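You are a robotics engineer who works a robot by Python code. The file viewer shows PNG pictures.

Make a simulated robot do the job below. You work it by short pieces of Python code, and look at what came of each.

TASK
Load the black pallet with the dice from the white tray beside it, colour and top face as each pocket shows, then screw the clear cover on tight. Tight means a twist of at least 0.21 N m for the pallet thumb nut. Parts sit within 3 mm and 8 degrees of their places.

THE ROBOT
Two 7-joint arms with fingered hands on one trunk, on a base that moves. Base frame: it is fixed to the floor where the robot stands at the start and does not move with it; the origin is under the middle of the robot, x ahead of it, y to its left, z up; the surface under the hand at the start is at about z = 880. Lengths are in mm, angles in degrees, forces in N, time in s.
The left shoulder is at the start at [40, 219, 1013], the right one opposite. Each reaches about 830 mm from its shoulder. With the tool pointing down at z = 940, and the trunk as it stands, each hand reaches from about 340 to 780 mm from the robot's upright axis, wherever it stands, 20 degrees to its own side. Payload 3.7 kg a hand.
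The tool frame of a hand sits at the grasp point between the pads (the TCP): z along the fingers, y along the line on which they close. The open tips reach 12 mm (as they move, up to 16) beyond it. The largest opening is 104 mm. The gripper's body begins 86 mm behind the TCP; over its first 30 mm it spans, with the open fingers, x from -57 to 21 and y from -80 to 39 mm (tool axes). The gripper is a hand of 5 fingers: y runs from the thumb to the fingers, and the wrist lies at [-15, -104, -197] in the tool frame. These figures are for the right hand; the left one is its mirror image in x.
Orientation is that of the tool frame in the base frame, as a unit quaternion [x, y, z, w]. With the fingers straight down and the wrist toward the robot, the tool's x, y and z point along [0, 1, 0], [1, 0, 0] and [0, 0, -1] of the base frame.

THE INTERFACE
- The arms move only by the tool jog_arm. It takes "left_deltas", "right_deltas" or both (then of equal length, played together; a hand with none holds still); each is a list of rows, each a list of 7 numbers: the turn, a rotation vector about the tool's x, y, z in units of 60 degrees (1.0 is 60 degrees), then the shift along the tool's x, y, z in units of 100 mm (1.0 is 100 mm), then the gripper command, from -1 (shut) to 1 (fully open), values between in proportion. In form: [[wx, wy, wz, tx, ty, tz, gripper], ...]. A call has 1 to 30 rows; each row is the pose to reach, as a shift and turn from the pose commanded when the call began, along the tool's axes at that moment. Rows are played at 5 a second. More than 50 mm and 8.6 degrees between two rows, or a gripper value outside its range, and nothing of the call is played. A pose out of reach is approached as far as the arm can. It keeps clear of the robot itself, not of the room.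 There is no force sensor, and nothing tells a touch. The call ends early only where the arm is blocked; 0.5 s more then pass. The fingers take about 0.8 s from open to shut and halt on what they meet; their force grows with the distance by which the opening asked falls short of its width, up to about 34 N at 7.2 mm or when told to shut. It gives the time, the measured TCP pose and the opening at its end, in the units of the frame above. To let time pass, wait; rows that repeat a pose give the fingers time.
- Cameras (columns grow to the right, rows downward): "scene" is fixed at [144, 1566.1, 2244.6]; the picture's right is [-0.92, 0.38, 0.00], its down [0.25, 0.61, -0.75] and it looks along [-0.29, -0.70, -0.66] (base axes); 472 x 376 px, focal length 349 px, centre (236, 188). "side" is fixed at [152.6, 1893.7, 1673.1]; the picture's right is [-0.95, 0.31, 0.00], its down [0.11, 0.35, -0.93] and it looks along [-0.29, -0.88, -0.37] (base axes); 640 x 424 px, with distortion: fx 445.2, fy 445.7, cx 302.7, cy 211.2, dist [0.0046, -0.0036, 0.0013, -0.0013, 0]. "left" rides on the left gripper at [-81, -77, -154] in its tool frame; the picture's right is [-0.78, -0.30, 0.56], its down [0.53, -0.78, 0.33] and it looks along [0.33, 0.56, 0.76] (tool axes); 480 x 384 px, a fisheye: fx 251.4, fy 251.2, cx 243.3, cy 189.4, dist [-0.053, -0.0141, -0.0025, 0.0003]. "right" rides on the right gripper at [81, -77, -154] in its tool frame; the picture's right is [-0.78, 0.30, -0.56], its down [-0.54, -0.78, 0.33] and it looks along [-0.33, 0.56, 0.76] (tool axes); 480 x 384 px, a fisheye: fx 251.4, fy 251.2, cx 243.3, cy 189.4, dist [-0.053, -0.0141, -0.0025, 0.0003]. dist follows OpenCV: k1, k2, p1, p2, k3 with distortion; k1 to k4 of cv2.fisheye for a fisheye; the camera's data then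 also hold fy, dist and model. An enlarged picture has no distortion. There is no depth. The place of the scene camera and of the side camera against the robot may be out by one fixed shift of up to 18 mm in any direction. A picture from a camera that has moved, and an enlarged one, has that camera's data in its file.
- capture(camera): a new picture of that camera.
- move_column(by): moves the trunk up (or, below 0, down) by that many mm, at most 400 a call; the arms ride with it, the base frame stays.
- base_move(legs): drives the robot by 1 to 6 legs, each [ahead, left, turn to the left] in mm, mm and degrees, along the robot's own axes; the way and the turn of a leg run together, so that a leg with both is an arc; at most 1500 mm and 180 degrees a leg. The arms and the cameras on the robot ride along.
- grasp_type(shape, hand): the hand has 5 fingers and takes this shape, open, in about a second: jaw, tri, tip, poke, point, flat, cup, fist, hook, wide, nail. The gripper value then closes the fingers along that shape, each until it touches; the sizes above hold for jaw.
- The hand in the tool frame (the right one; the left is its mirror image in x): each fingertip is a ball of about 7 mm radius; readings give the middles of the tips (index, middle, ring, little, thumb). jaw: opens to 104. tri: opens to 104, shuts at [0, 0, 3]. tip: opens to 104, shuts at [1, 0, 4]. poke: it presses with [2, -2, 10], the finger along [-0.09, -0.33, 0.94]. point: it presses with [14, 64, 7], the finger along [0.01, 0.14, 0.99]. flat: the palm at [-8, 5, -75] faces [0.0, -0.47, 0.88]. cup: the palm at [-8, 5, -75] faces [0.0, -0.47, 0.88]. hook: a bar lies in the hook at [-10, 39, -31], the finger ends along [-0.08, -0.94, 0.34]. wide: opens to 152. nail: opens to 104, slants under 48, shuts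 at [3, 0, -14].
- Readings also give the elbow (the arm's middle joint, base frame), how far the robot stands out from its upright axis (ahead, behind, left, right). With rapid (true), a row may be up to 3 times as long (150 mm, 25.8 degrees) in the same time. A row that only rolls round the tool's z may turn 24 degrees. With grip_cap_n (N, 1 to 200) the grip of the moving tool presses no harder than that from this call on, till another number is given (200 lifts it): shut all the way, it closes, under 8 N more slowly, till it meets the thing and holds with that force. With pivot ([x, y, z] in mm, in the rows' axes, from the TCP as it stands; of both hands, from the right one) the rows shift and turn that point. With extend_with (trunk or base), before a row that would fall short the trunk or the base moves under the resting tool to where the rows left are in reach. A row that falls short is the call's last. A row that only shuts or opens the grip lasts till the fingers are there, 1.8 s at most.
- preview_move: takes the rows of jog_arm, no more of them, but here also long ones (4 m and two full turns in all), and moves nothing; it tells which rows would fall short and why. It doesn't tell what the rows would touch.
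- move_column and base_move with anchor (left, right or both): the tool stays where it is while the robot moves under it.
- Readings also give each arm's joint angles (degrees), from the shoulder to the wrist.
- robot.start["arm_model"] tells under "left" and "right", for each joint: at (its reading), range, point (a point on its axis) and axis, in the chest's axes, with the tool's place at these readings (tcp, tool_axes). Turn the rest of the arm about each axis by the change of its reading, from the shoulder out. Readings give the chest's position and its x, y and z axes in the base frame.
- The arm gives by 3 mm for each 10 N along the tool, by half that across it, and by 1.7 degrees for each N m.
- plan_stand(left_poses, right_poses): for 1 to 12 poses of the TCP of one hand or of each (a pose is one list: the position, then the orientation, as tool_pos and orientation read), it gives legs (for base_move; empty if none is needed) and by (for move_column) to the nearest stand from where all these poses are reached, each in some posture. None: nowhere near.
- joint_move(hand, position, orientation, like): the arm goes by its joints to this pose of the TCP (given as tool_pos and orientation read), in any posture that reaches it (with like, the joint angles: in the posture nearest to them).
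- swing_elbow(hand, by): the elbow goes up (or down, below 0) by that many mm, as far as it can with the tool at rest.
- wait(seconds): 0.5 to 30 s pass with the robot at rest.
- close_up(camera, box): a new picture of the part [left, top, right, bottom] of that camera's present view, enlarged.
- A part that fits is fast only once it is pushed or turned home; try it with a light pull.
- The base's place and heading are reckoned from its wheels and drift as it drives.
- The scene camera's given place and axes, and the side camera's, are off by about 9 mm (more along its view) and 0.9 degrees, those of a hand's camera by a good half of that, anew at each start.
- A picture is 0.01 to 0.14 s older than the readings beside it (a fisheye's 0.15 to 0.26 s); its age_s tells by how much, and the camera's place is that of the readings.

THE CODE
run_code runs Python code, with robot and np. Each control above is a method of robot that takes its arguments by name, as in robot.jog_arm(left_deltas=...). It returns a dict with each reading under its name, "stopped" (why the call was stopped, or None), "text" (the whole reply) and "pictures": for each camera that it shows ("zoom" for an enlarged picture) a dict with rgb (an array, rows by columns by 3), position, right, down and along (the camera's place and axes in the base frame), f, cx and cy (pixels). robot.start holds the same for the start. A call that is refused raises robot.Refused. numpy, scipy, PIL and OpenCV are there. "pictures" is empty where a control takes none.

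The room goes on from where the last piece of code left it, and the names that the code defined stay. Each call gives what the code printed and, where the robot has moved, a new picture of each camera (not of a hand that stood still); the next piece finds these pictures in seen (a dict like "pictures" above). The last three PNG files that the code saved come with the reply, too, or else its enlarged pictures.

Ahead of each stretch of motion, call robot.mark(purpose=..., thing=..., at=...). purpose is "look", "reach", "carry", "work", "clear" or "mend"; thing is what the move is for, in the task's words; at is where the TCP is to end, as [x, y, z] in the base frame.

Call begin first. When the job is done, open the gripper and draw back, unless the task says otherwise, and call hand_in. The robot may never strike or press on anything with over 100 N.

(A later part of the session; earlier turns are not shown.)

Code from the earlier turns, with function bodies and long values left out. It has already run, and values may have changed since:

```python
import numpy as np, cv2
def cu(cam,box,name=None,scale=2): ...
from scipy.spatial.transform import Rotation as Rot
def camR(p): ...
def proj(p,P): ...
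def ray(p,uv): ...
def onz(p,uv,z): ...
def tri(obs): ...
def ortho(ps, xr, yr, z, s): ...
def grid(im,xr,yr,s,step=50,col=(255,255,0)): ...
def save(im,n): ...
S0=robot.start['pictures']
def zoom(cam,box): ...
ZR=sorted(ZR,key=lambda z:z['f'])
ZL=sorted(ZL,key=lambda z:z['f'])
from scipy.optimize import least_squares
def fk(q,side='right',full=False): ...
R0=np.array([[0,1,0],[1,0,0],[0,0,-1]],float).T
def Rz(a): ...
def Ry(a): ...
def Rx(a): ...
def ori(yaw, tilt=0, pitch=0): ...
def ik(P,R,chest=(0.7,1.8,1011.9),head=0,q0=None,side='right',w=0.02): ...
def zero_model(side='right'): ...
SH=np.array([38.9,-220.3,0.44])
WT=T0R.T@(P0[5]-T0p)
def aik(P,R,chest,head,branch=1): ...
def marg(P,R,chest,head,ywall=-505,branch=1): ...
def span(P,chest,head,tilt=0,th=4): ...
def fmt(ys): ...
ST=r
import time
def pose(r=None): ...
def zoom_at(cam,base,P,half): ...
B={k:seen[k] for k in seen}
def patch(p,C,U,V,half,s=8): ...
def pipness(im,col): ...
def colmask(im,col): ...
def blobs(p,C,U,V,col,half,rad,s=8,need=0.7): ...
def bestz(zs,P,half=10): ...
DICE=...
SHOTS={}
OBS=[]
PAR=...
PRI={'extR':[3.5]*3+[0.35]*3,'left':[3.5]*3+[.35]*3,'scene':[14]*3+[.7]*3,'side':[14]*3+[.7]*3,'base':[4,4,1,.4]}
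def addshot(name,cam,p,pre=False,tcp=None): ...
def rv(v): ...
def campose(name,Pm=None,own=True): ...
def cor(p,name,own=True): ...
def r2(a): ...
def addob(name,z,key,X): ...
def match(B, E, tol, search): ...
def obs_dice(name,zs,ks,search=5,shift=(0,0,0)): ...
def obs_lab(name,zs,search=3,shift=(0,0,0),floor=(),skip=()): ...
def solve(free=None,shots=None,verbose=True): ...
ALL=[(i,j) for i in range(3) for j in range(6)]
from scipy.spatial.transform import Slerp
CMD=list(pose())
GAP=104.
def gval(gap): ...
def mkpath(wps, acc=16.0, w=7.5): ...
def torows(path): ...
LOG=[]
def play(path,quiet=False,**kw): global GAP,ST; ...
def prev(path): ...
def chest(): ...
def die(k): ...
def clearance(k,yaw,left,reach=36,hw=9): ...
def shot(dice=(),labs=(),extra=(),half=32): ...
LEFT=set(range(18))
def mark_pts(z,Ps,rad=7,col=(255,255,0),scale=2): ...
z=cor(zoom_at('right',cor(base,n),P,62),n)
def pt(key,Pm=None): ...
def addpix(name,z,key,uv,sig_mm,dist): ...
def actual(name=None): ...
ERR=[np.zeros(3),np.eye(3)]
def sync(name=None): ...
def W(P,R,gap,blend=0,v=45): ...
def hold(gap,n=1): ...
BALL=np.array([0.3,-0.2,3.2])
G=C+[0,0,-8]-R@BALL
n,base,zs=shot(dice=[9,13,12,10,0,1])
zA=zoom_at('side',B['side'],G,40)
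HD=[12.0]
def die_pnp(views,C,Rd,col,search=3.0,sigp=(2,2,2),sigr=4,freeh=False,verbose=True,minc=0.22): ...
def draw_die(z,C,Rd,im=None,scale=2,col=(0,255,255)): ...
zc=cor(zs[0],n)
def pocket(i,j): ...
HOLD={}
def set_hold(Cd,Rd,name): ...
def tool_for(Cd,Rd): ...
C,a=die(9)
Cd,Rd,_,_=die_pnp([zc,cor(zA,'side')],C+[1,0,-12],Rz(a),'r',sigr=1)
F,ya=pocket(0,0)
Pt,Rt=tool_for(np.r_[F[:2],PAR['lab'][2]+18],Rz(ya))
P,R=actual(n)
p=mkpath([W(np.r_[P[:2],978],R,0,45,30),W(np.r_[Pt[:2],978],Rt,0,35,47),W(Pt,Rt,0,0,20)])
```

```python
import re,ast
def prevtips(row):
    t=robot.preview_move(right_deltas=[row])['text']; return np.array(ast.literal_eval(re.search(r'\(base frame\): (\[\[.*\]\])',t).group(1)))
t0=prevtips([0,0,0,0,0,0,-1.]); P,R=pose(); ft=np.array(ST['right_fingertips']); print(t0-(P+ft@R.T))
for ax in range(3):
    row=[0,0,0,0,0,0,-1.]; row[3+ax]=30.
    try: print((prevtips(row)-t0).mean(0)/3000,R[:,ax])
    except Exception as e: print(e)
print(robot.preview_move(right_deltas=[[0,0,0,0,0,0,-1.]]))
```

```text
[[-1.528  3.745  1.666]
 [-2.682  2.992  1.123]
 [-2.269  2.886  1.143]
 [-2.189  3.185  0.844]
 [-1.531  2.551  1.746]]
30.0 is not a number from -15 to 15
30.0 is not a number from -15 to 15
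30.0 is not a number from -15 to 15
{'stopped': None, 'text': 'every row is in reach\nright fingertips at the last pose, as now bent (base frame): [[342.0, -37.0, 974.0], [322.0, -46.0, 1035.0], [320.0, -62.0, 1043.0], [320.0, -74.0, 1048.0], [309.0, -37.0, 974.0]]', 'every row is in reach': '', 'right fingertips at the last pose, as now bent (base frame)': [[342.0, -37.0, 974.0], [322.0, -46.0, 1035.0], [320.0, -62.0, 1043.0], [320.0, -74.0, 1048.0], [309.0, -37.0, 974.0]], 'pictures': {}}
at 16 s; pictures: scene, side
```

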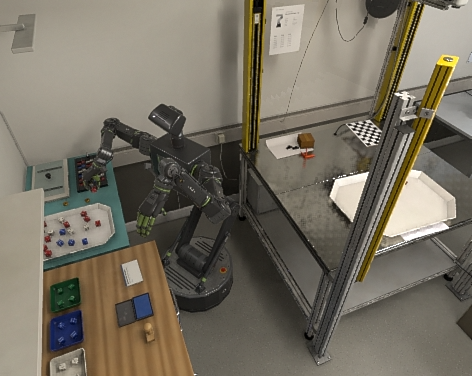

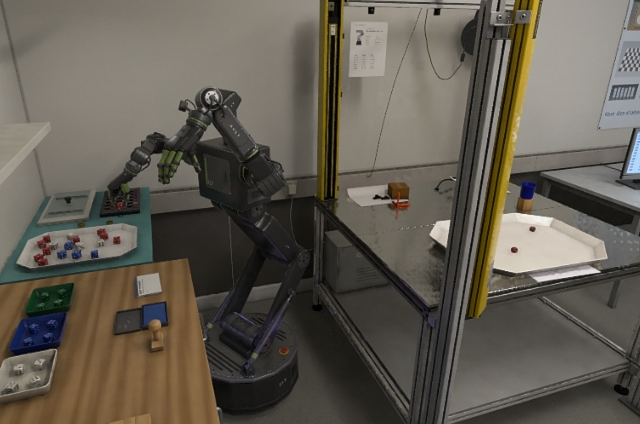

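```python
def cmd_from_preview():
    ft=np.array(ST['right_fingertips']); rows=np.array([[14.9,3.3,-2.1],[-14.7,2.7,1.3],[1.7,14.8,-3.1],[-2.3,-14.6,2.9],[3.7,-1.9,-14.5],[0.1234,0.0567,0.0891]])
    A=[];Bb=[]
    for t in rows:
        Bb.append(prevtips([0,0,0,*map(float,t),-1.])); A.append(ft+t*100)
    A=np.vstack(A); Bb=np.vstack(Bb); R=Rot.align_vectors(Bb-Bb.mean(0),A-A.mean(0))[0].as_matrix(); P=Bb.mean(0)-R@A.mean(0)
    return P,R,np.abs(P+A@R.T-Bb).max()
Pc,Rc,e=cmd_from_preview(); P,R=pose(); print(Pc,P,e,Rot.from_matrix(R@Rc.T).as_rotvec(degrees=True),Rot.from_matrix(Rc@R0.T).as_rotvec(degrees=True))
Cg=P+R@HOLD['c']
n,base,zs=shot(dice=sorted(LEFT),extra=[Cg]+[pt(('l',i,j,(0,0))) for i,j in ALL]); print(len(zs),obs_dice(n,zs,sorted(LEFT)),obs_lab(n,zs,search=3.5,floor=ALL))
sd=solve(verbose=2)
def fkw(r):
    p,T=fk(r['right_joint angles']); A=np.array(r['chest axes']).T; return np.array(r['chest position'])+A@p,A@T
print('fk',fkw(ST)[0],P)
P,R=actual(n); z=cor(zoom_at('right',cor(base,n),Cg,40),n); Cd,Rd,_,_=die_pnp([z],P+R@HOLD['c'],R@HOLD['R'],'r'); save(draw_die(z,Cd,Rd),'a.png')
```

```text
[325.672 -37.123 977.289] [327.7 -40.  975.8] 0.9602021257278466 [ 0.131  0.05  -0.283] [-0.13  -0.536  0.121]
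16 [0, 1, 2, 3, 4, 5, 6, 7, 8, 10, 11, 12, 14, 15, 16, 17] [('l', 0, 0, 4), ('f', 0, 0, 2), ('l', 0, 1, 2), ('f', 0, 1, 1), ('l', 0, 2, 6), ('f', 0, 2, 3), ('l', 0, 3, 1), ('l', 0, 4, 5), ('f', 0, 4, 1), ('l', 0, 5, 3), ('l', 1, 0, 3), ('l', 1, 1, 5), ('f', 1, 1, 3), ('l', 1, 2, 6), ('f', 1, 2, 2), ('l', 2, 1, 3)]
res {'l0': (51, 0.27, 0.7), 'r0': (125, 0.39, 1.7), 'r1': (112, 0.29, 1.6), 'r2': (28, 0.25, 1.0), 'r3': (26, 0.41, 1.5), 'r4': (17, 0.3, 1.5), 'r5': (98, 0.36, 1.2), 'scene': (101, 0.37, 4.6), 'side': (111, 0.22, 1.1)}
extR [ 2.336  1.375  7.094  0.155  0.011 -0.292] +- [0.377 0.475 0.764 0.054 0.043 0.066]
left [ 2.325 -4.3   -5.764  0.176 -0.153 -0.023] +- [0.943 0.855 0.731 0.071 0.065 0.089]
scene [13.028  3.665  2.347 -0.297 -0.594 -0.828] +- [2.212 1.395 2.302 0.031 0.063 0.06 ]
side [10.108  1.165  9.972 -0.612  0.065 -0.241] +- [2.403 0.909 2.222 0.018 0.07  0.038]
base [0.096 1.018 0.29  0.16 ] +- [0.552 0.726 0.448 0.083]
dz [909.403   5.782] +- [0.636 0.008]
lab [ 281.342 -212.544  898.834    0.383   49.999   43.975    3.828] +- [0.607 0.71  0.648 0.075 0.058 0.055 0.01 ]
flo [23.121 -0.066  9.15   5.255] +- [0.035 0.068 0.071 0.017]
s_r0 [ 0.008  0.089 -0.013  0.064 -0.044  0.006] +- [0.396 0.396 0.372 0.038 0.037 0.076]
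s_r1 [-0.361  0.791  0.113  0.021 -0.058 -0.025] +- [0.303 0.282 0.278 0.037 0.039 0.037]
s_r2 [ 0.122 -0.6   -0.771 -0.004  0.15  -0.004] +- [0.209 0.205 0.218 0.046 0.039 0.037]
s_r3 [-0.08  -0.024  0.7   -0.004  0.005  0.037] +- [0.225 0.207 0.216 0.045 0.037 0.037]
s_r4 [ 0.16   0.051  0.155  0.006 -0.038 -0.016] +- [0.251 0.233 0.255 0.053 0.042 0.04 ]
s_r5 [ 0.178 -0.228 -0.237 -0.063 -0.012  0.019] +- [0.344 0.313 0.207 0.037 0.036 0.037]
fk [327.962 -40.659 976.659] [327.7 -40.  975.8]
 pnp [('-x', 0), ('+y', 2), ('+z', 4)] dC [0.94 0.22 1.1 ] +- [0.17 0.16 0.32] dR [-0.   0.1 -0.8] +- [0.2 0.2 0.2] h 12.00 rms 0.14
at 16 s; pictures: scene, side, a.png
```

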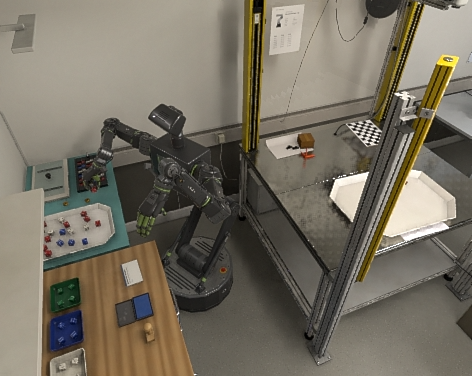

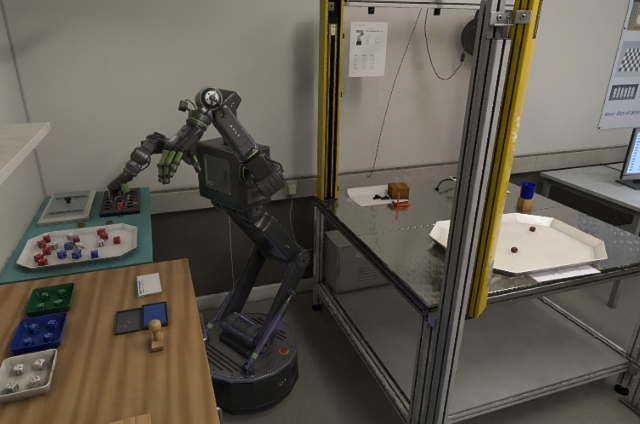

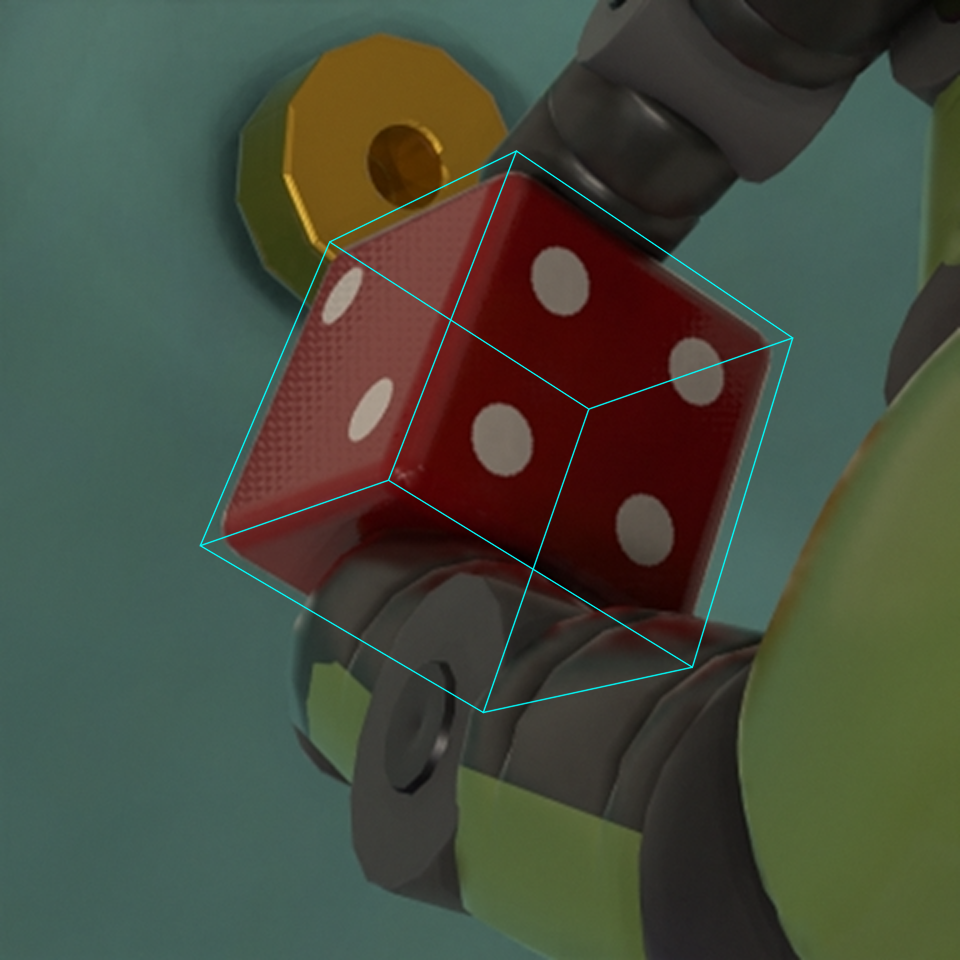

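```python
CMD[0],CMD[1]=Pc,Rc; set_hold(Cd,Rd,n); ERR[0]=np.zeros(3); ERR[1]=np.eye(3)
def shoulder(): return chest()+Rz(30)@SH
def wdist(path): return np.array([np.linalg.norm(P+R@WT-shoulder()) for P,R,g in path])
def go(path,**kw):
    t=prev(path)
    if 'every row is in reach' not in t: raise RuntimeError('preview: '+t)
    return play(path,**kw)
def midR(Ra,Rb,t): return Slerp([0,1],Rot.from_matrix([Ra,Rb]))(t).as_matrix()
def travel(Pb,Rb,gap,zc=978,g0=None,vend=20,rise=True,dmin=258,Rup=None):
    """up, over on an arc round the shoulder, down to Pb (all commanded poses)"""
    Pa,Ra=CMD; g0=GAP if g0 is None else g0; Rup=Ra if Rup is None else Rup
    for bulge in range(0,260,10):
        M=(Pa+Pb)/2; u=M-shoulder(); u[2]=0; d=(Pb-Pa)*[1,1,0]; d/=np.linalg.norm(d); u-=d*(u@d); u/=np.linalg.norm(u); M=M+u*bulge; M[2]=zc
        wp=[(np.r_[Pa[:2],zc],Rup,g0,45,30)] if rise and Pa[2]<zc-5 else []
        wp+=[(M,midR(Rup,Rb,.5),(g0+gap)/2 if g0>0 else gap,400,47),(np.r_[Pb[:2],max(zc,Pb[2]+1)],Rb,gap,35,47),(Pb,Rb,gap,0,vend)]
        p=mkpath(wp); w=wdist(p); ends=wdist([(np.r_[Pa[:2],zc],Rup,0),(np.r_[Pb[:2],zc],Rb,0),(Pa,Ra,0),(Pb,Rb,0)])
        if w.min()>=min(dmin,ends.min()-1): break
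    return p
F,ya=pocket(0,0); Pt,Rt=tool_for(np.r_[F[:2],PAR['lab'][2]+18],Rz(ya)); print(F,Pt)
p=travel(Pt,Rt,0); print(np.array([q[0] for q in p]).round(),wdist(p).round()); go(p)
def measure_over(i,j,col,skip=(),show=True):
    global n,base,zs,Cd,Rd,zc,zS
    P,R=pose(); Cg=P+R@HOLD['c']
    near=sorted(ALL,key=lambda k:np.linalg.norm(pt(('l',*k,(0,0)))-Cg))
    n,base,zs=shot(extra=[Cg]+[pt(('l',a,b,(0,0))) for a,b in near]); g=obs_lab(n,zs,search=3.,floor=[k for k in ALL if k!=(i,j) and k not in FILLED]); print(' labels',len(g),sum(x[3] for x in g))
    sd=solve(free=['s_'+n],shots=[n],verbose=0); print(' shot',n,PAR['s_'+n].round(2),sd['s_'+n].round(2))
    P,R=actual(n); zc=cor(zs[0],n); zS=cor(zoom_at('side',B['side'],Cg,40),'side')
    Cd,Rd,k,sd=die_pnp([zc],P+R@HOLD['c'],R@HOLD['R'],col,sigp=(1,1,1),sigr=2)
    F,ya=pocket(i,j); print(' die-pocket',(Cd-F-[0,0,12]).round(2),'rot',Rot.from_matrix(Rd@Rz(-ya)).as_rotvec(degrees=True).round(1))
    if show:
        z=cor(zoom_at('right',cor(base,n),Cd,62),n)
        save(draw_die(z,F+[0,0,PAR['flo'][2]-12],Rz(ya),draw_die(z,Cd,Rd),col=(255,255,0)),'a.png'); save(draw_die(zS,Cd,Rd),'b.png')
    return k,sd
FILLED={}
measure_over(0,0,'r')
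```

```text
[ 304.464 -212.455  889.685] [ 304.381 -210.478  922.91 ]
[[ 326.  -47.  977.]
 [ 325.  -71.  978.]
 [ 323. -107.  978.]
 [ 318. -150.  978.]
 [ 311. -185.  977.]
 [ 306. -204.  967.]
 [ 304. -210.  950.]
 [ 304. -210.  932.]
 [ 304. -210.  923.]] [226. 226. 230. 240. 250. 257. 260. 262. 264.]
t19.0 n9 tcp [ 305.8 -211.3  922.4] err [ 1.4 -0.8 -0.5] [-0.3  -0.12 -0.02] gap 18.7 q [ 111  135 -108  136 -124   66 -145] elb [ -56 -371 1081] 
 labels 13 31
 shot r6 [-0.42 -0.27 -0.42  0.07  0.   -0.06] [0.02 0.02 0.05 0.02 0.02 0.01]
 pnp [('-x', 0), ('+y', 1), ('+z', 4)] dC [ 0.16  1.81 -0.37] +- [0.26 0.26 0.39] dR [-0.3 -0.2 -0. ] +- [0.5 0.5 0.2] h 12.00 rms 0.11
 die-pocket [ 1.17  0.7  13.86] rot [-0.5 -0.3 -0.1]
at 19 s; pictures: scene, right, side, a.png, b.png
```

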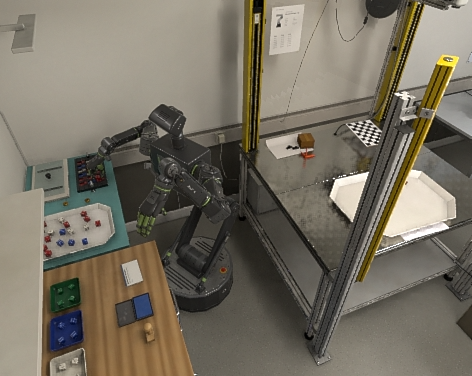

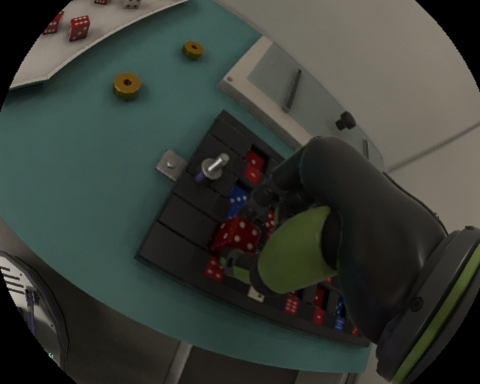

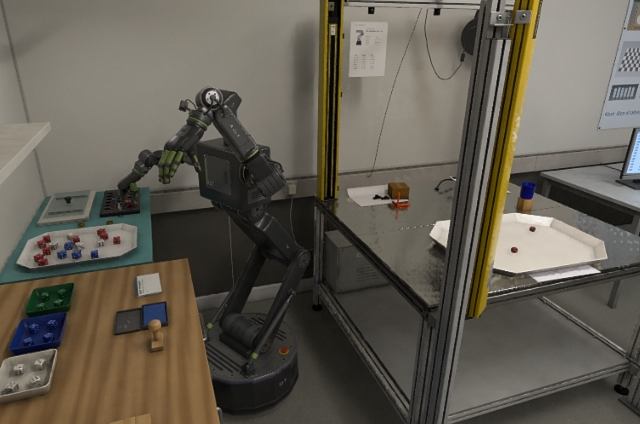

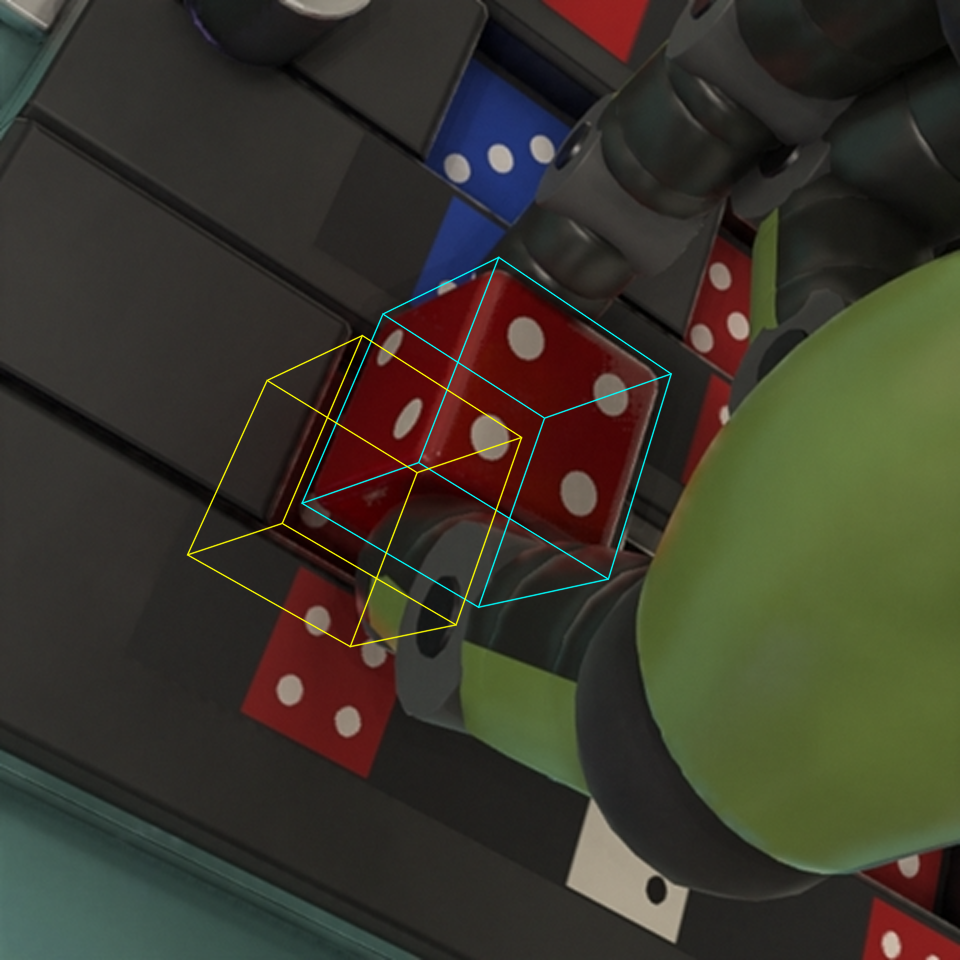

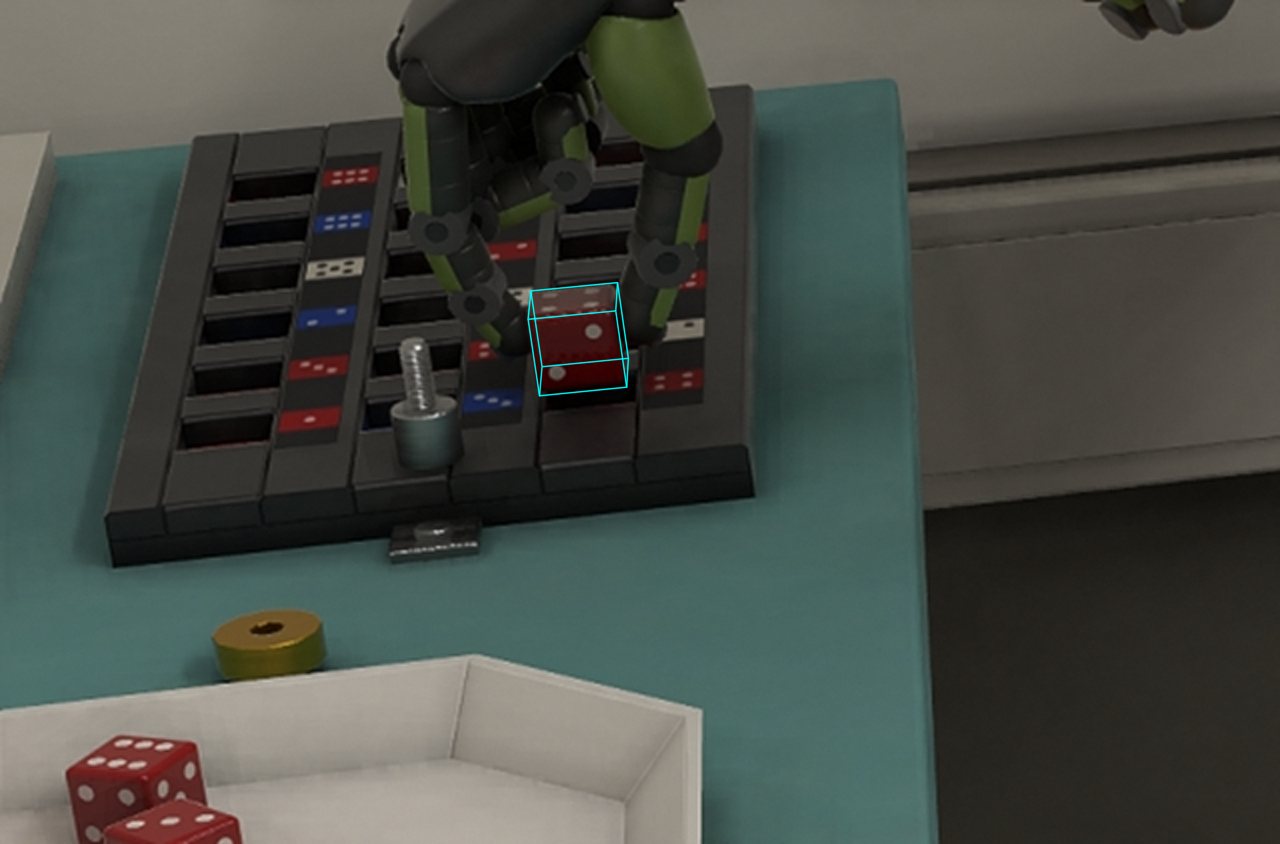

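```python
set_hold(Cd,Rd,n); sync(n)
F,ya=pocket(0,0); Pt,Rt=tool_for(np.r_[F[:2],PAR['lab'][2]+12.8],Rz(ya)); print(Pt,actual(n)[0])
go(mkpath([W(Pt,Rt,0,0,6)]))
measure_over(0,0,'r'); print(ST['right_fingertips'])
```

```text
[ 304.252 -212.325  918.077] [ 305.381 -211.567  921.979]
t19.5 n1 tcp [ 303.8 -210.5  919.1] err [0.5 0.7 0.1] [-0.07 -0.05 -0.28] gap 18.7 q [ 109  135 -109  136 -123   64 -145] elb [ -59 -369 1091] 
 labels 2 4
 shot r7 [ 2.5  -1.51  0.21  0.34  0.03 -0.1 ] [0.08 0.11 0.26 0.06 0.08 0.07]
 pnp [('-x', 0), ('+y', 2), ('+z', 4)] dC [ 0.34 -0.42 -1.17] +- [0.17 0.15 0.31] dR [0.3 0.1 0.2] +- [0.2 0.2 0.2] h 12.00 rms 0.16
 die-pocket [ 2.38 -0.05 10.01] rot [ 0.7  0.2 -0.1]
[[-0.7, 15.8, 3.6], [-9.0, -2.5, -58.1], [-24.9, -4.8, -66.1], [-37.2, -4.8, -71.4], [0.4, -17.2, 3.4]]
at 20 s; pictures: scene, right, side, a.png, b.png
```

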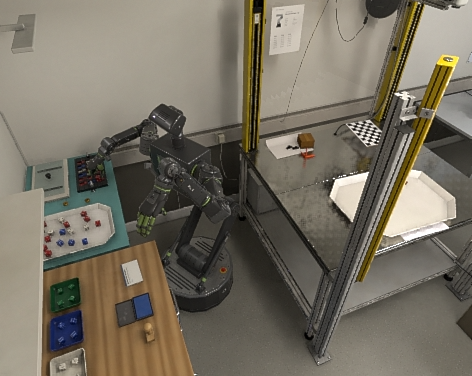

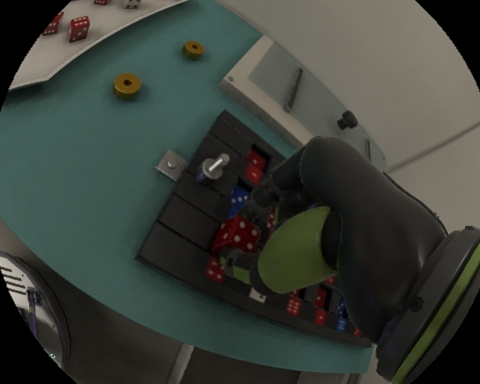

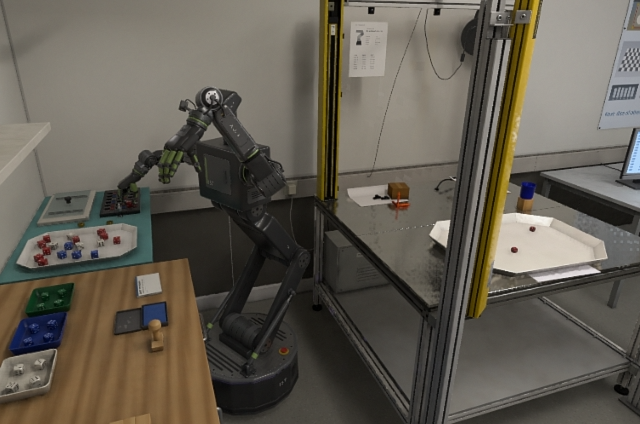

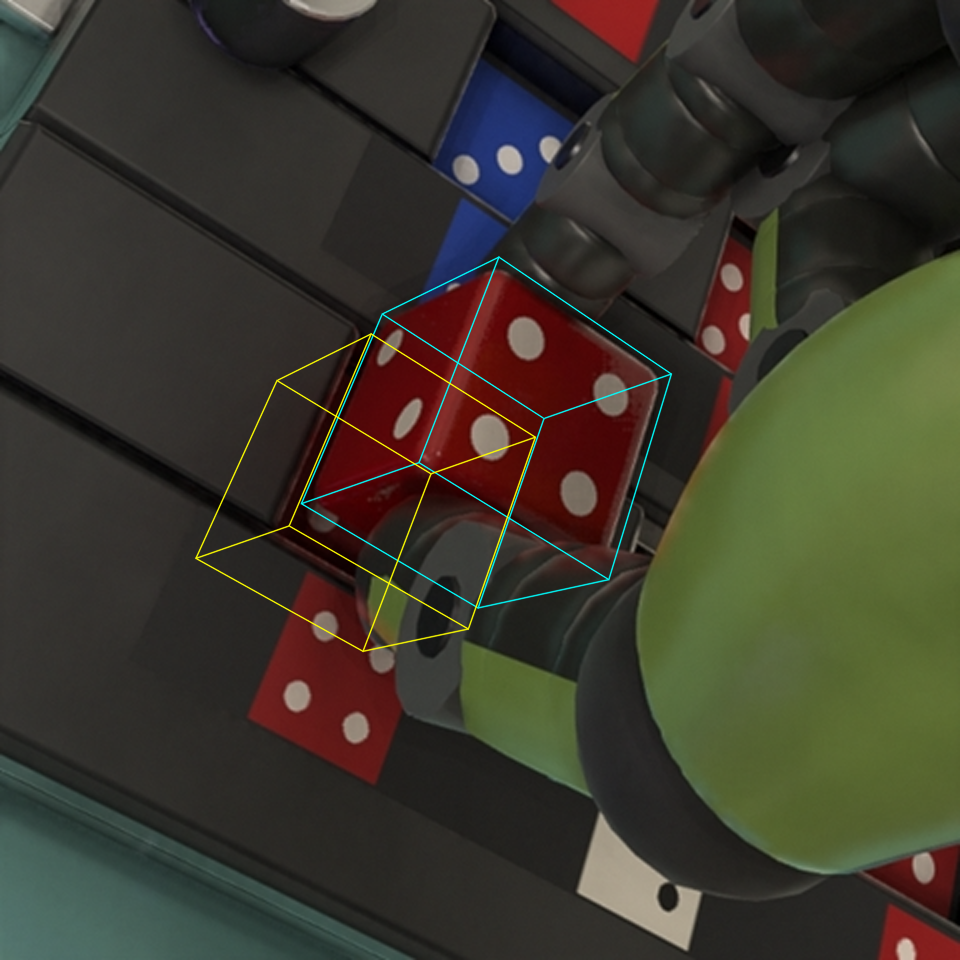

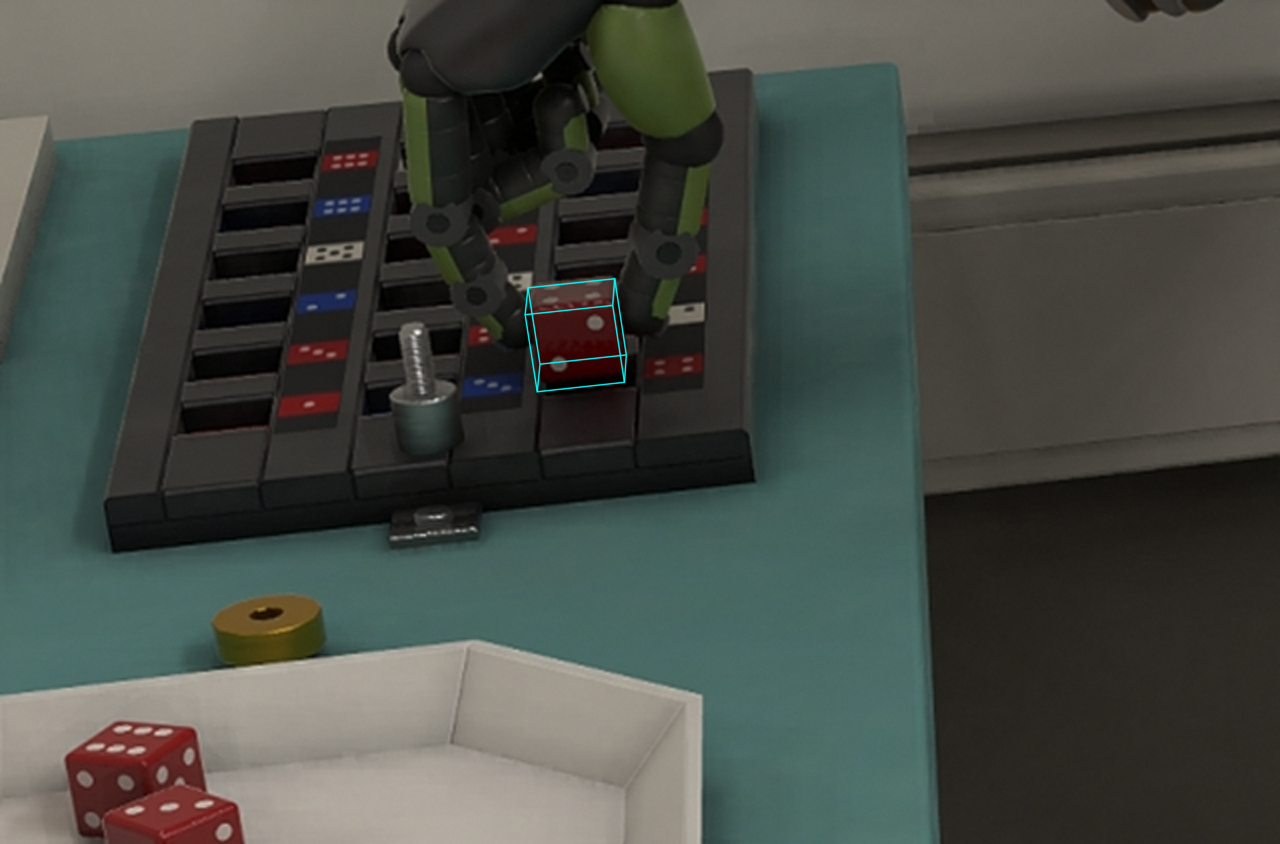

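```python
def dropshot(nm):
    global OBS
    OBS=[o for o in OBS if o[0]!=nm]; PAR.pop('s_'+nm,None); SHOTS.pop(nm,None)
dropshot('r7')
ms=[]
for r_,p_ in ((robot.start,S0['right']),):
    P,R=pose(r_); print(R.T@(p_['position']-P), (R.T@camR(p_).T).T)
for nm,l in (('r2',0),('r3',1),('r4',3),('r5',4),('r6',5)):
    P,R=LOG[l][2:4]; s=SHOTS[nm]; print(nm,R.T@(s['pos']-P),(R.T@s['R'].T).T.ravel()); ms.append((R.T@(s['pos']-P),R.T@s['R'].T))
for i in range(3):
    p_=robot.capture(camera='right')['pictures']['right']; print(p_['position'],p_['along'],p_['age_s'])
print(SHOTS['r6']['pos'],base['position'],[z['position'] for z in zs])
```

```text
[  82.1    -78.136 -154.18 ] [[-0.775  0.297 -0.557]
 [-0.536 -0.776  0.332]
 [-0.334  0.556  0.761]]
r2 [  82.319  -76.636 -155.099] [-0.777  0.295 -0.556 -0.534 -0.777  0.334 -0.333  0.556  0.761]
r3 [  82.666  -76.253 -154.71 ] [-0.777  0.295 -0.556 -0.533 -0.779  0.331 -0.336  0.553  0.762]
r4 [  80.652  -77.863 -153.053] [-0.778  0.294 -0.556 -0.533 -0.777  0.336 -0.333  0.557  0.761]
r5 [  81.082  -76.617 -155.055] [-0.778  0.296 -0.554 -0.533 -0.778  0.331 -0.333  0.553  0.763]
r6 [  83.301  -76.77  -154.279] [-0.776  0.295 -0.557 -0.534 -0.778  0.332 -0.335  0.555  0.761]
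[ 223.5 -130.7 1071.3] [ 0.573 -0.316 -0.756] 0.196
[ 223.5 -130.7 1071.3] [ 0.573 -0.316 -0.756] 0.196
[ 223.5 -130.7 1071.3] [ 0.573 -0.316 -0.756] 0.196
[ 224.1 -128.5 1074.4] [ 223.5 -130.7 1071.3] [array([ 223.5, -130.7, 1071.3]), array([ 223.5, -130.7, 1071.3]), array([ 223.5, -130.7, 1071.3]), array([ 223.5, -130.7, 1071.3]), array([ 223.5, -130.7, 1071.3]), array([ 223.5, -130.7, 1071.3]), array([ 223.5, -130.7, 1071.3]), array([ 223.5, -130.7, 1071.3]), array([ 223.5, -130.7, 1071.3]), array([ 223.5, -130.7, 1071.3]), array([ 223.5, -130.7, 1071.3]), array([ 223.5, -130.7, 1071.3]), array([ 223.5, -130.7, 1071.3]), array([ 223.5, -130.7, 1071.3])]
at 20 s; pictures: none, as the robot has not moved
```

```python
MOUNT_P=np.mean([m[0] for m in ms],0); MOUNT_R=Rot.from_matrix([m[1] for m in ms]).mean().as_matrix(); print(MOUNT_P)
old=zs[0]['rgb'].copy(); oldb=base['rgb'].copy()
time.sleep(1.0)
measure_over(0,0,'r'); print(np.abs(base['rgb'].astype(int)-oldb).mean(),base['position'],base['age_s'])
print([(round(z['f'])) for z in zs])
```

```text
[  82.004  -76.828 -154.439]
 labels 2 4
 shot r8 [ 2.5  -1.51  0.21  0.34  0.03 -0.1 ] [0.08 0.11 0.26 0.06 0.08 0.07]
 pnp [('-x', 0), ('+y', 2), ('+z', 4)] dC [ 0.34 -0.42 -1.17] +- [0.17 0.15 0.31] dR [0.3 0.1 0.2] +- [0.2 0.2 0.2] h 12.00 rms 0.16
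 die-pocket [ 2.38 -0.05 10.01] rot [ 0.7  0.2 -0.1]
1.6116771556712963 [ 223.5 -130.7 1071.3] 0.196
[1224, 1129, 1435, 1163, 1497, 1650, 1722, 1128, 1495, 1622, 1440, 917, 1148, 1095]
at 20 s; pictures: a.png, b.png
```

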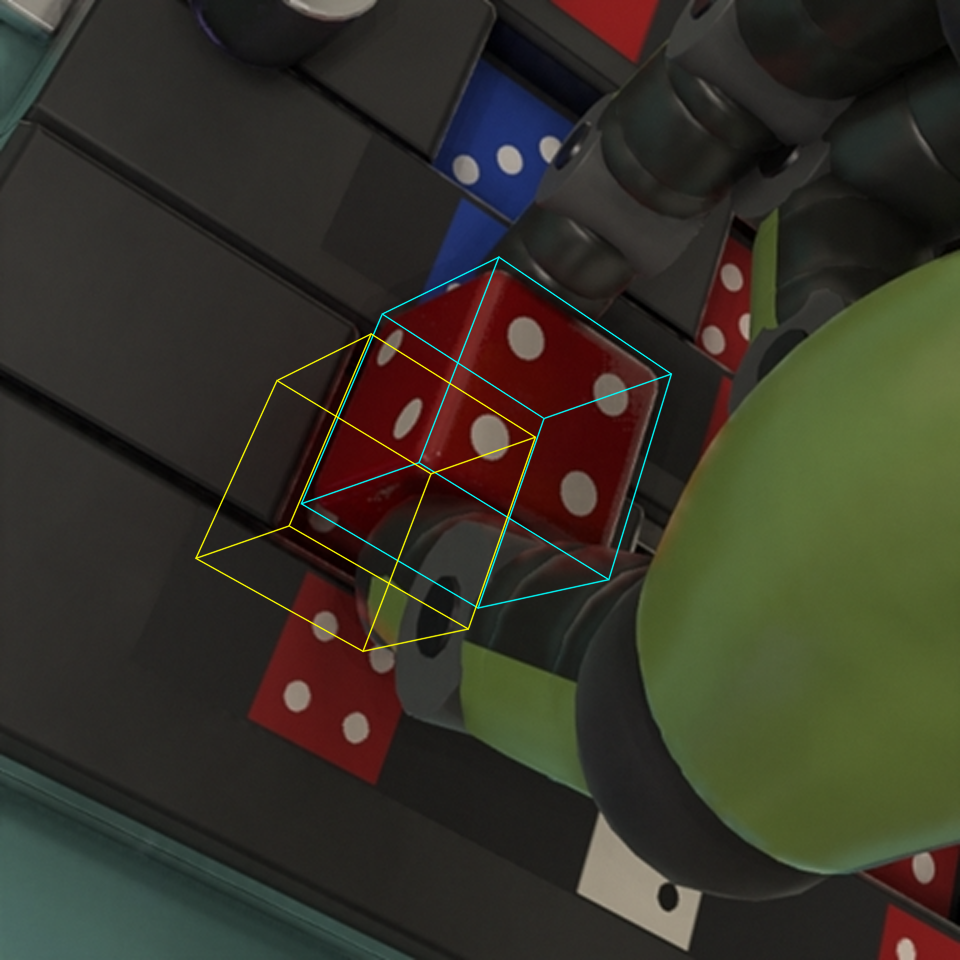

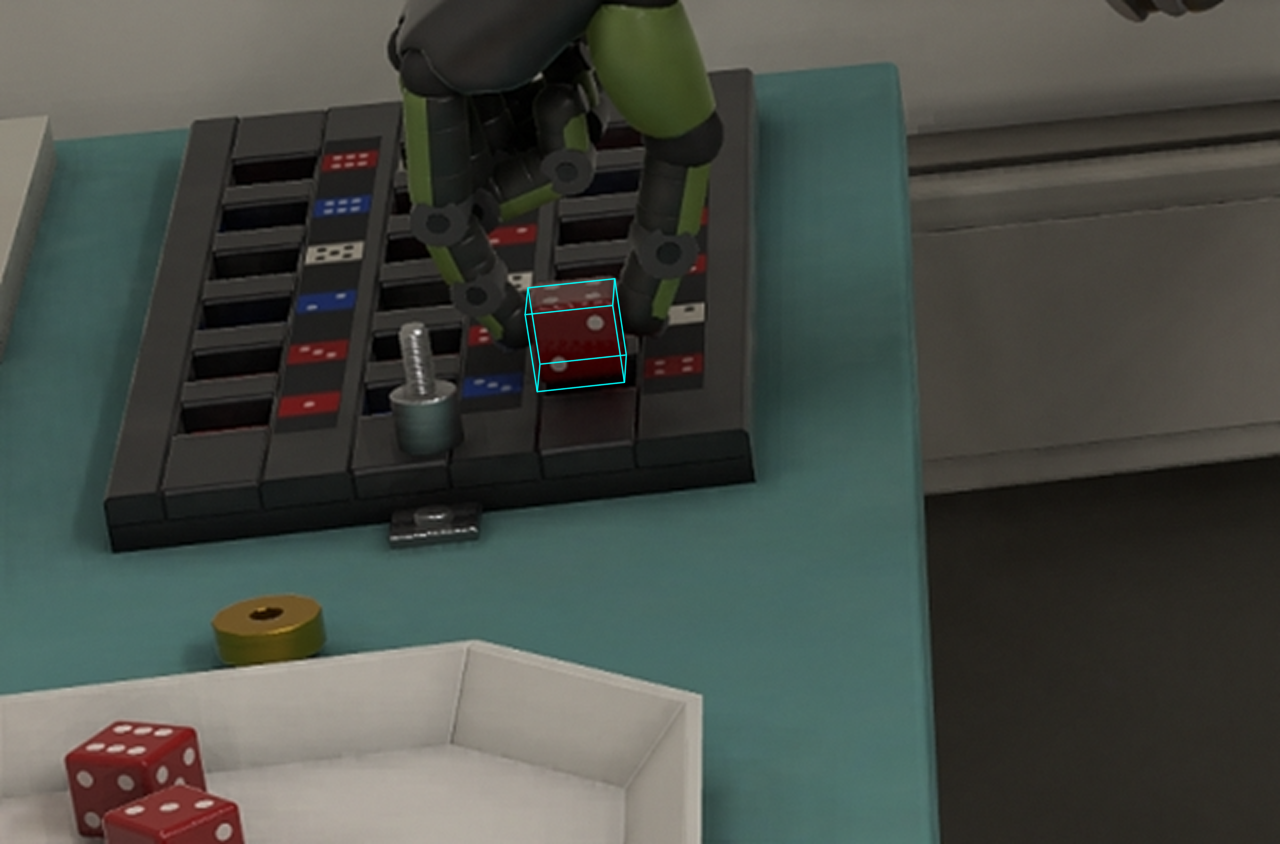

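```python
dropshot('r8')
MOUNT_P=np.array([81.3,-77,-154.3])
def addshot(name,cam,p,pre=False,tcp=None):
    R=camR(p); U,_,Vt=np.linalg.svd(R); R=U@Vt
    SHOTS[name]=dict(cam=cam,pre=pre,pos=np.array(p['position'],float),R=R)
    if cam=='right': PAR['s_'+name]=np.zeros(6); fixshot(name)
def fixshot(nm):
    s=SHOTS[nm]; s['Rt']=s['R'].T@MOUNT_R.T; s['tcp']=s['pos']-s['Rt']@MOUNT_P; PRI['s_'+nm]=[.9]*3+[.15]*3
for nm,s in SHOTS.items():
    if s['cam']=='right': fixshot(nm)
def actual(name):
    s=SHOTS[name]; nn=PAR['s_'+name]; return s['tcp']+nn[:3],rv(nn[3:])@s['Rt']
def clear_obs(nm):
    global OBS
    OBS=[o for o in OBS if o[0]!=nm]
def locate(n,zs,dice=(),labs=True,floor=()):
    out=None
    for search in (6.,1.5):
        clear_obs(n); gd=obs_dice(n,zs,dice,search=search) if len(dice) else []; g=obs_lab(n,zs,search=search,floor=floor if search<2 else ()) if labs else []
        k=sum(o[0]==n for o in OBS)
        if k: sd=solve(free=['s_'+n],shots=[n],verbose=0)['s_'+n]
        else: sd=np.ones(6)
    print(' shot',n,'dice',gd,'labels',len(g),'pips',k,PAR['s_'+n].round(2),'+-',sd[:3].round(2)); return k
sd=solve(verbose=2)
def measure_over(i,j,col,show=True):
    global n,base,zs,Cd,Rd,zc,zS
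    P,R=pose(); Cg=P+R@HOLD['c']
    near=sorted(ALL,key=lambda k:np.linalg.norm(pt(('l',*k,(0,0)))-Cg))
    n,base,zs=shot(extra=[Cg]+[pt(('l',a,b,(0,0))) for a,b in near]); k0=locate(n,zs,floor=[k for k in ALL if k!=(i,j) and k not in FILLED])
    P,R=actual(n); zc=cor(zs[0],n); zS=cor(zoom_at('side',B['side'],Cg,40),'side')
    Cd,Rd,k,sd=die_pnp([zc],P+R@HOLD['c'],R@HOLD['R'],col,sigp=(1,1,1),sigr=2)
    F,ya=pocket(i,j); print(' die-pocket',(Cd-F-[0,0,12]).round(2),'rot',Rot.from_matrix(Rd@Rz(-ya)).as_rotvec(degrees=True).round(1),'act-cmd',(P-CMD[0]).round(2),Rot.from_matrix(R@CMD[1].T).as_rotvec(degrees=True).round(2))
    if show:
        z=cor(zoom_at('right',cor(base,n),Cd,62),n)
        save(draw_die(z,F+[0,0,PAR['flo'][2]-12],Rz(ya),draw_die(z,Cd,Rd),col=(255,255,0)),'a.png'); save(draw_die(zS,Cd,Rd),'b.png')
    return k0,k,sd
measure_over(0,0,'r')
for nm,l in (('r2',0),('r3',1),('r4',3),('r6',5),(n,6)):
    P,R=actual(nm); print(nm,P,P-LOG[l][0],Rot.from_matrix(R@LOG[l][1].T).as_rotvec(degrees=True),'reading-actual',LOG[l][2]-P)
```

```text
res {'l0': (51, 0.29, 0.7), 'r0': (125, 0.41, 1.7), 'r1': (112, 0.27, 1.8), 'r2': (28, 0.23, 1.1), 'r3': (26, 0.42, 1.2), 'r4': (17, 0.31, 1.5), 'r5': (98, 0.38, 1.3), 'r6': (31, 0.64, 1.9), 'scene': (101, 0.38, 4.5), 'side': (111, 0.21, 0.8)}
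extR [ 1.929  0.668  6.667  0.139  0.017 -0.269] +- [0.444 0.551 0.859 0.077 0.065 0.089]
left [ 1.316 -3.959 -5.474  0.187 -0.15  -0.023] +- [1.248 1.207 1.001 0.094 0.074 0.12 ]
scene [12.969  4.597  1.043 -0.282 -0.583 -0.815] +- [2.708 1.513 3.091 0.03  0.077 0.072]
side [ 9.895  1.509  8.485 -0.602  0.08  -0.236] +- [3.05  0.998 3.064 0.018 0.089 0.044]
base [0.062 0.838 0.409 0.154] +- [0.97  1.235 0.71  0.134]
dz [909.7     5.783] +- [0.778 0.01 ]
lab [ 281.417 -211.812  899.202    0.371   50.013   44.009    3.828] +- [0.764 0.956 0.788 0.095 0.08  0.073 0.009]
flo [23.134 -0.081  9.163  5.25 ] +- [0.042 0.037 0.044 0.014]
s_r0 [ 0.025  0.37   0.016  0.041 -0.044  0.025] +- [0.855 0.855 0.688 0.059 0.059 0.128]
s_r1 [ 0.036  1.003  0.097 -0.    -0.071 -0.017] +- [0.525 0.487 0.477 0.059 0.061 0.06 ]
s_r2 [ 0.229 -0.592 -0.799 -0.006  0.143  0.013] +- [0.431 0.426 0.386 0.067 0.061 0.06 ]
s_r3 [-0.045  0.015  0.744  0.002  0.009  0.05 ] +- [0.446 0.431 0.387 0.066 0.059 0.06 ]
s_r4 [ 0.211  0.082  0.145  0.007 -0.04  -0.002] +- [0.476 0.455 0.443 0.074 0.065 0.064]
s_r5 [ 0.143 -0.235 -0.172 -0.079 -0.012  0.032] +- [0.461 0.452 0.367 0.058 0.058 0.06 ]
s_r6 [-0.484 -0.33  -0.311  0.051  0.011 -0.05 ] +- [0.661 0.634 0.403 0.06  0.061 0.061]
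 shot r9 dice [] labels 12 pips 27 [ 1.62 -0.27  3.01 -0.23 -0.1  -0.1 ] +- [0.02 0.02 0.05]
 pnp [('-x', 0), ('+y', 2), ('+z', 4)] dC [-0.11 -0.88  0.3 ] +- [0.17 0.15 0.3 ] dR [ 0.3  0.1 -0. ] +- [0.2 0.2 0.2] h 12.00 rms 0.12
 die-pocket [ 1.68  1.13 12.5 ] rot [ 0.2  0.  -0.1] act-cmd [2.87 1.64 1.67] [-0.26 -0.19 -0.14]
r2 [ 329.326  256.672 1029.343] [ 1.462 -1.373  2.425] [0.108 0.006 0.146] reading-actual [-0.726 -0.572 -0.043]
r3 [352.06  260.973 941.142] [-0.824 -1.777  2.999] [-0.158  0.182  0.319] reading-actual [-0.36  -1.073 -1.142]
r4 [356.627 262.692 903.911] [ 1.045 -0.866  1.906] [0.149 0.027 0.213] reading-actual [0.173 0.308 0.989]
r6 [ 305.483 -209.837  922.159] [ 1.102  0.641 -0.751] [-0.326 -0.099 -0.065] reading-actual [ 0.317 -1.463  0.241]
r9 [ 306.122 -209.599  920.681] [2.872 1.638 1.673] [-0.265 -0.191 -0.139] reading-actual [-2.322 -0.901 -1.581]
at 20 s; pictures: a.png, b.png
```

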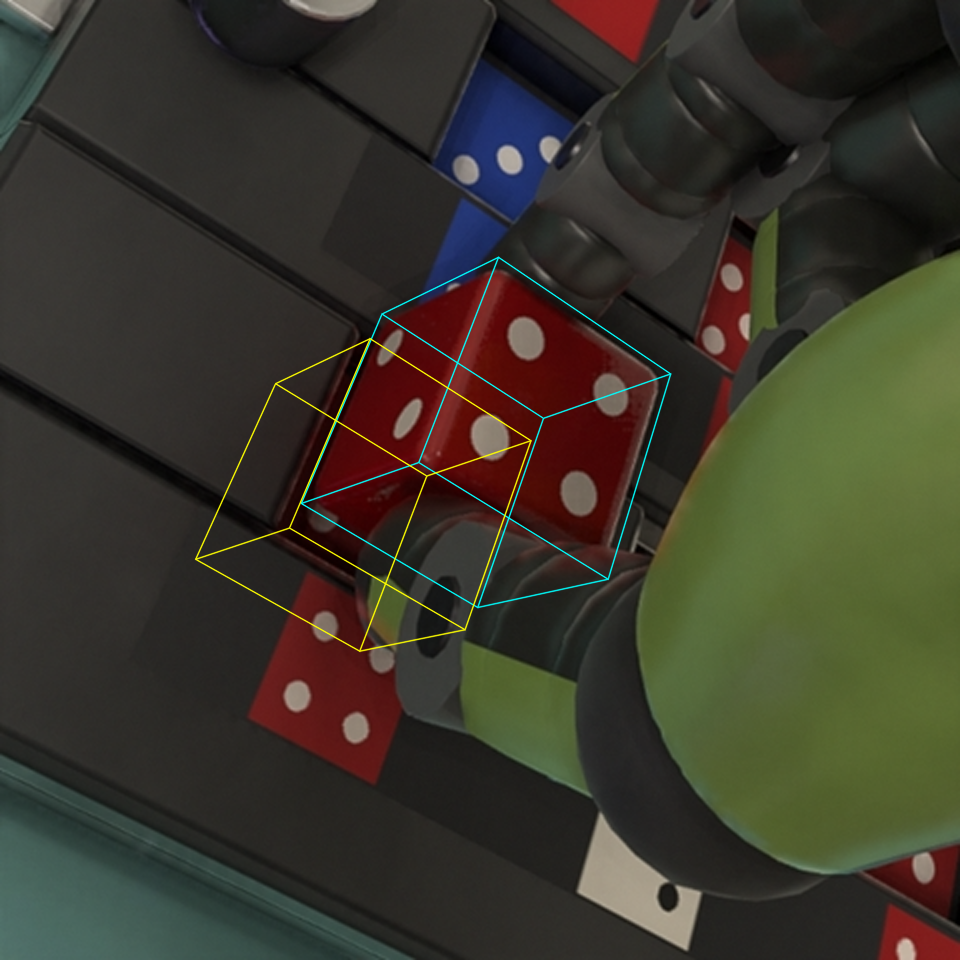

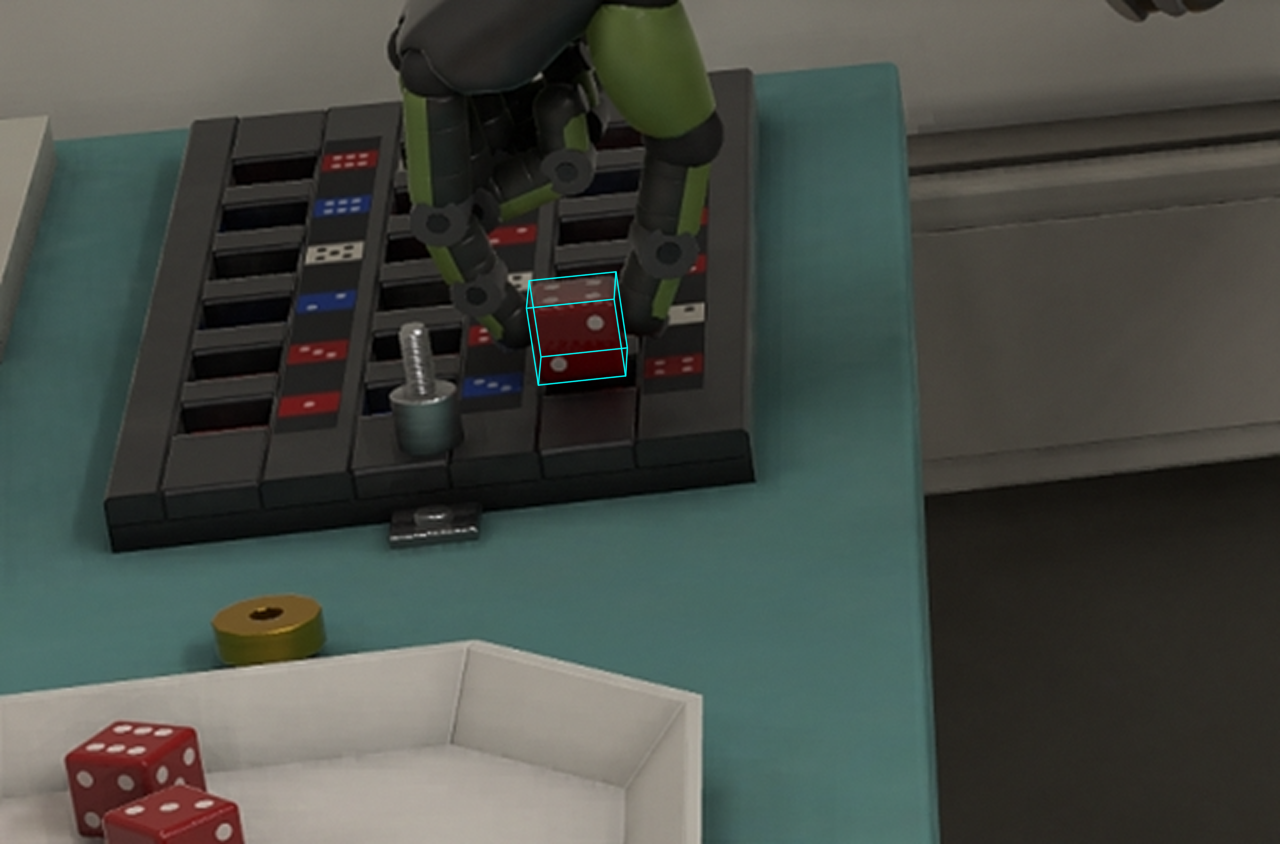

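```python
dropshot(n)
ST=robot.wait(seconds=0.5); print(ST['right_tool_pos'],ST['right_orientation'])
measure_over(0,0,'r'); print(CMD[0],actual(n)[0],base['position'])
```

```text
[303.9, -210.5, 919.3] [0.698, 0.716, 0.006, 0.003]
 shot r10 dice [] labels 12 pips 27 [ 0.86 -1.35  1.12 -0.11  0.02 -0.08] +- [0.03 0.02 0.05]
 pnp [('-x', 0), ('+y', 2), ('+z', 4)] dC [-0.12 -0.88  0.31] +- [0.17 0.15 0.3 ] dR [ 0.2  0.1 -0. ] +- [0.2 0.2 0.2] h 12.00 rms 0.13
 die-pocket [ 1.02  0.06 10.88] rot [ 0.3  0.1 -0.1] act-cmd [2.23 0.55 0.04] [-0.13 -0.12 -0.14]
[ 303.251 -211.236  919.008] [ 305.48  -210.682  919.051] [ 223.5 -130.7 1071.5]
at 20 s; pictures: scene, side, a.png, b.png
```

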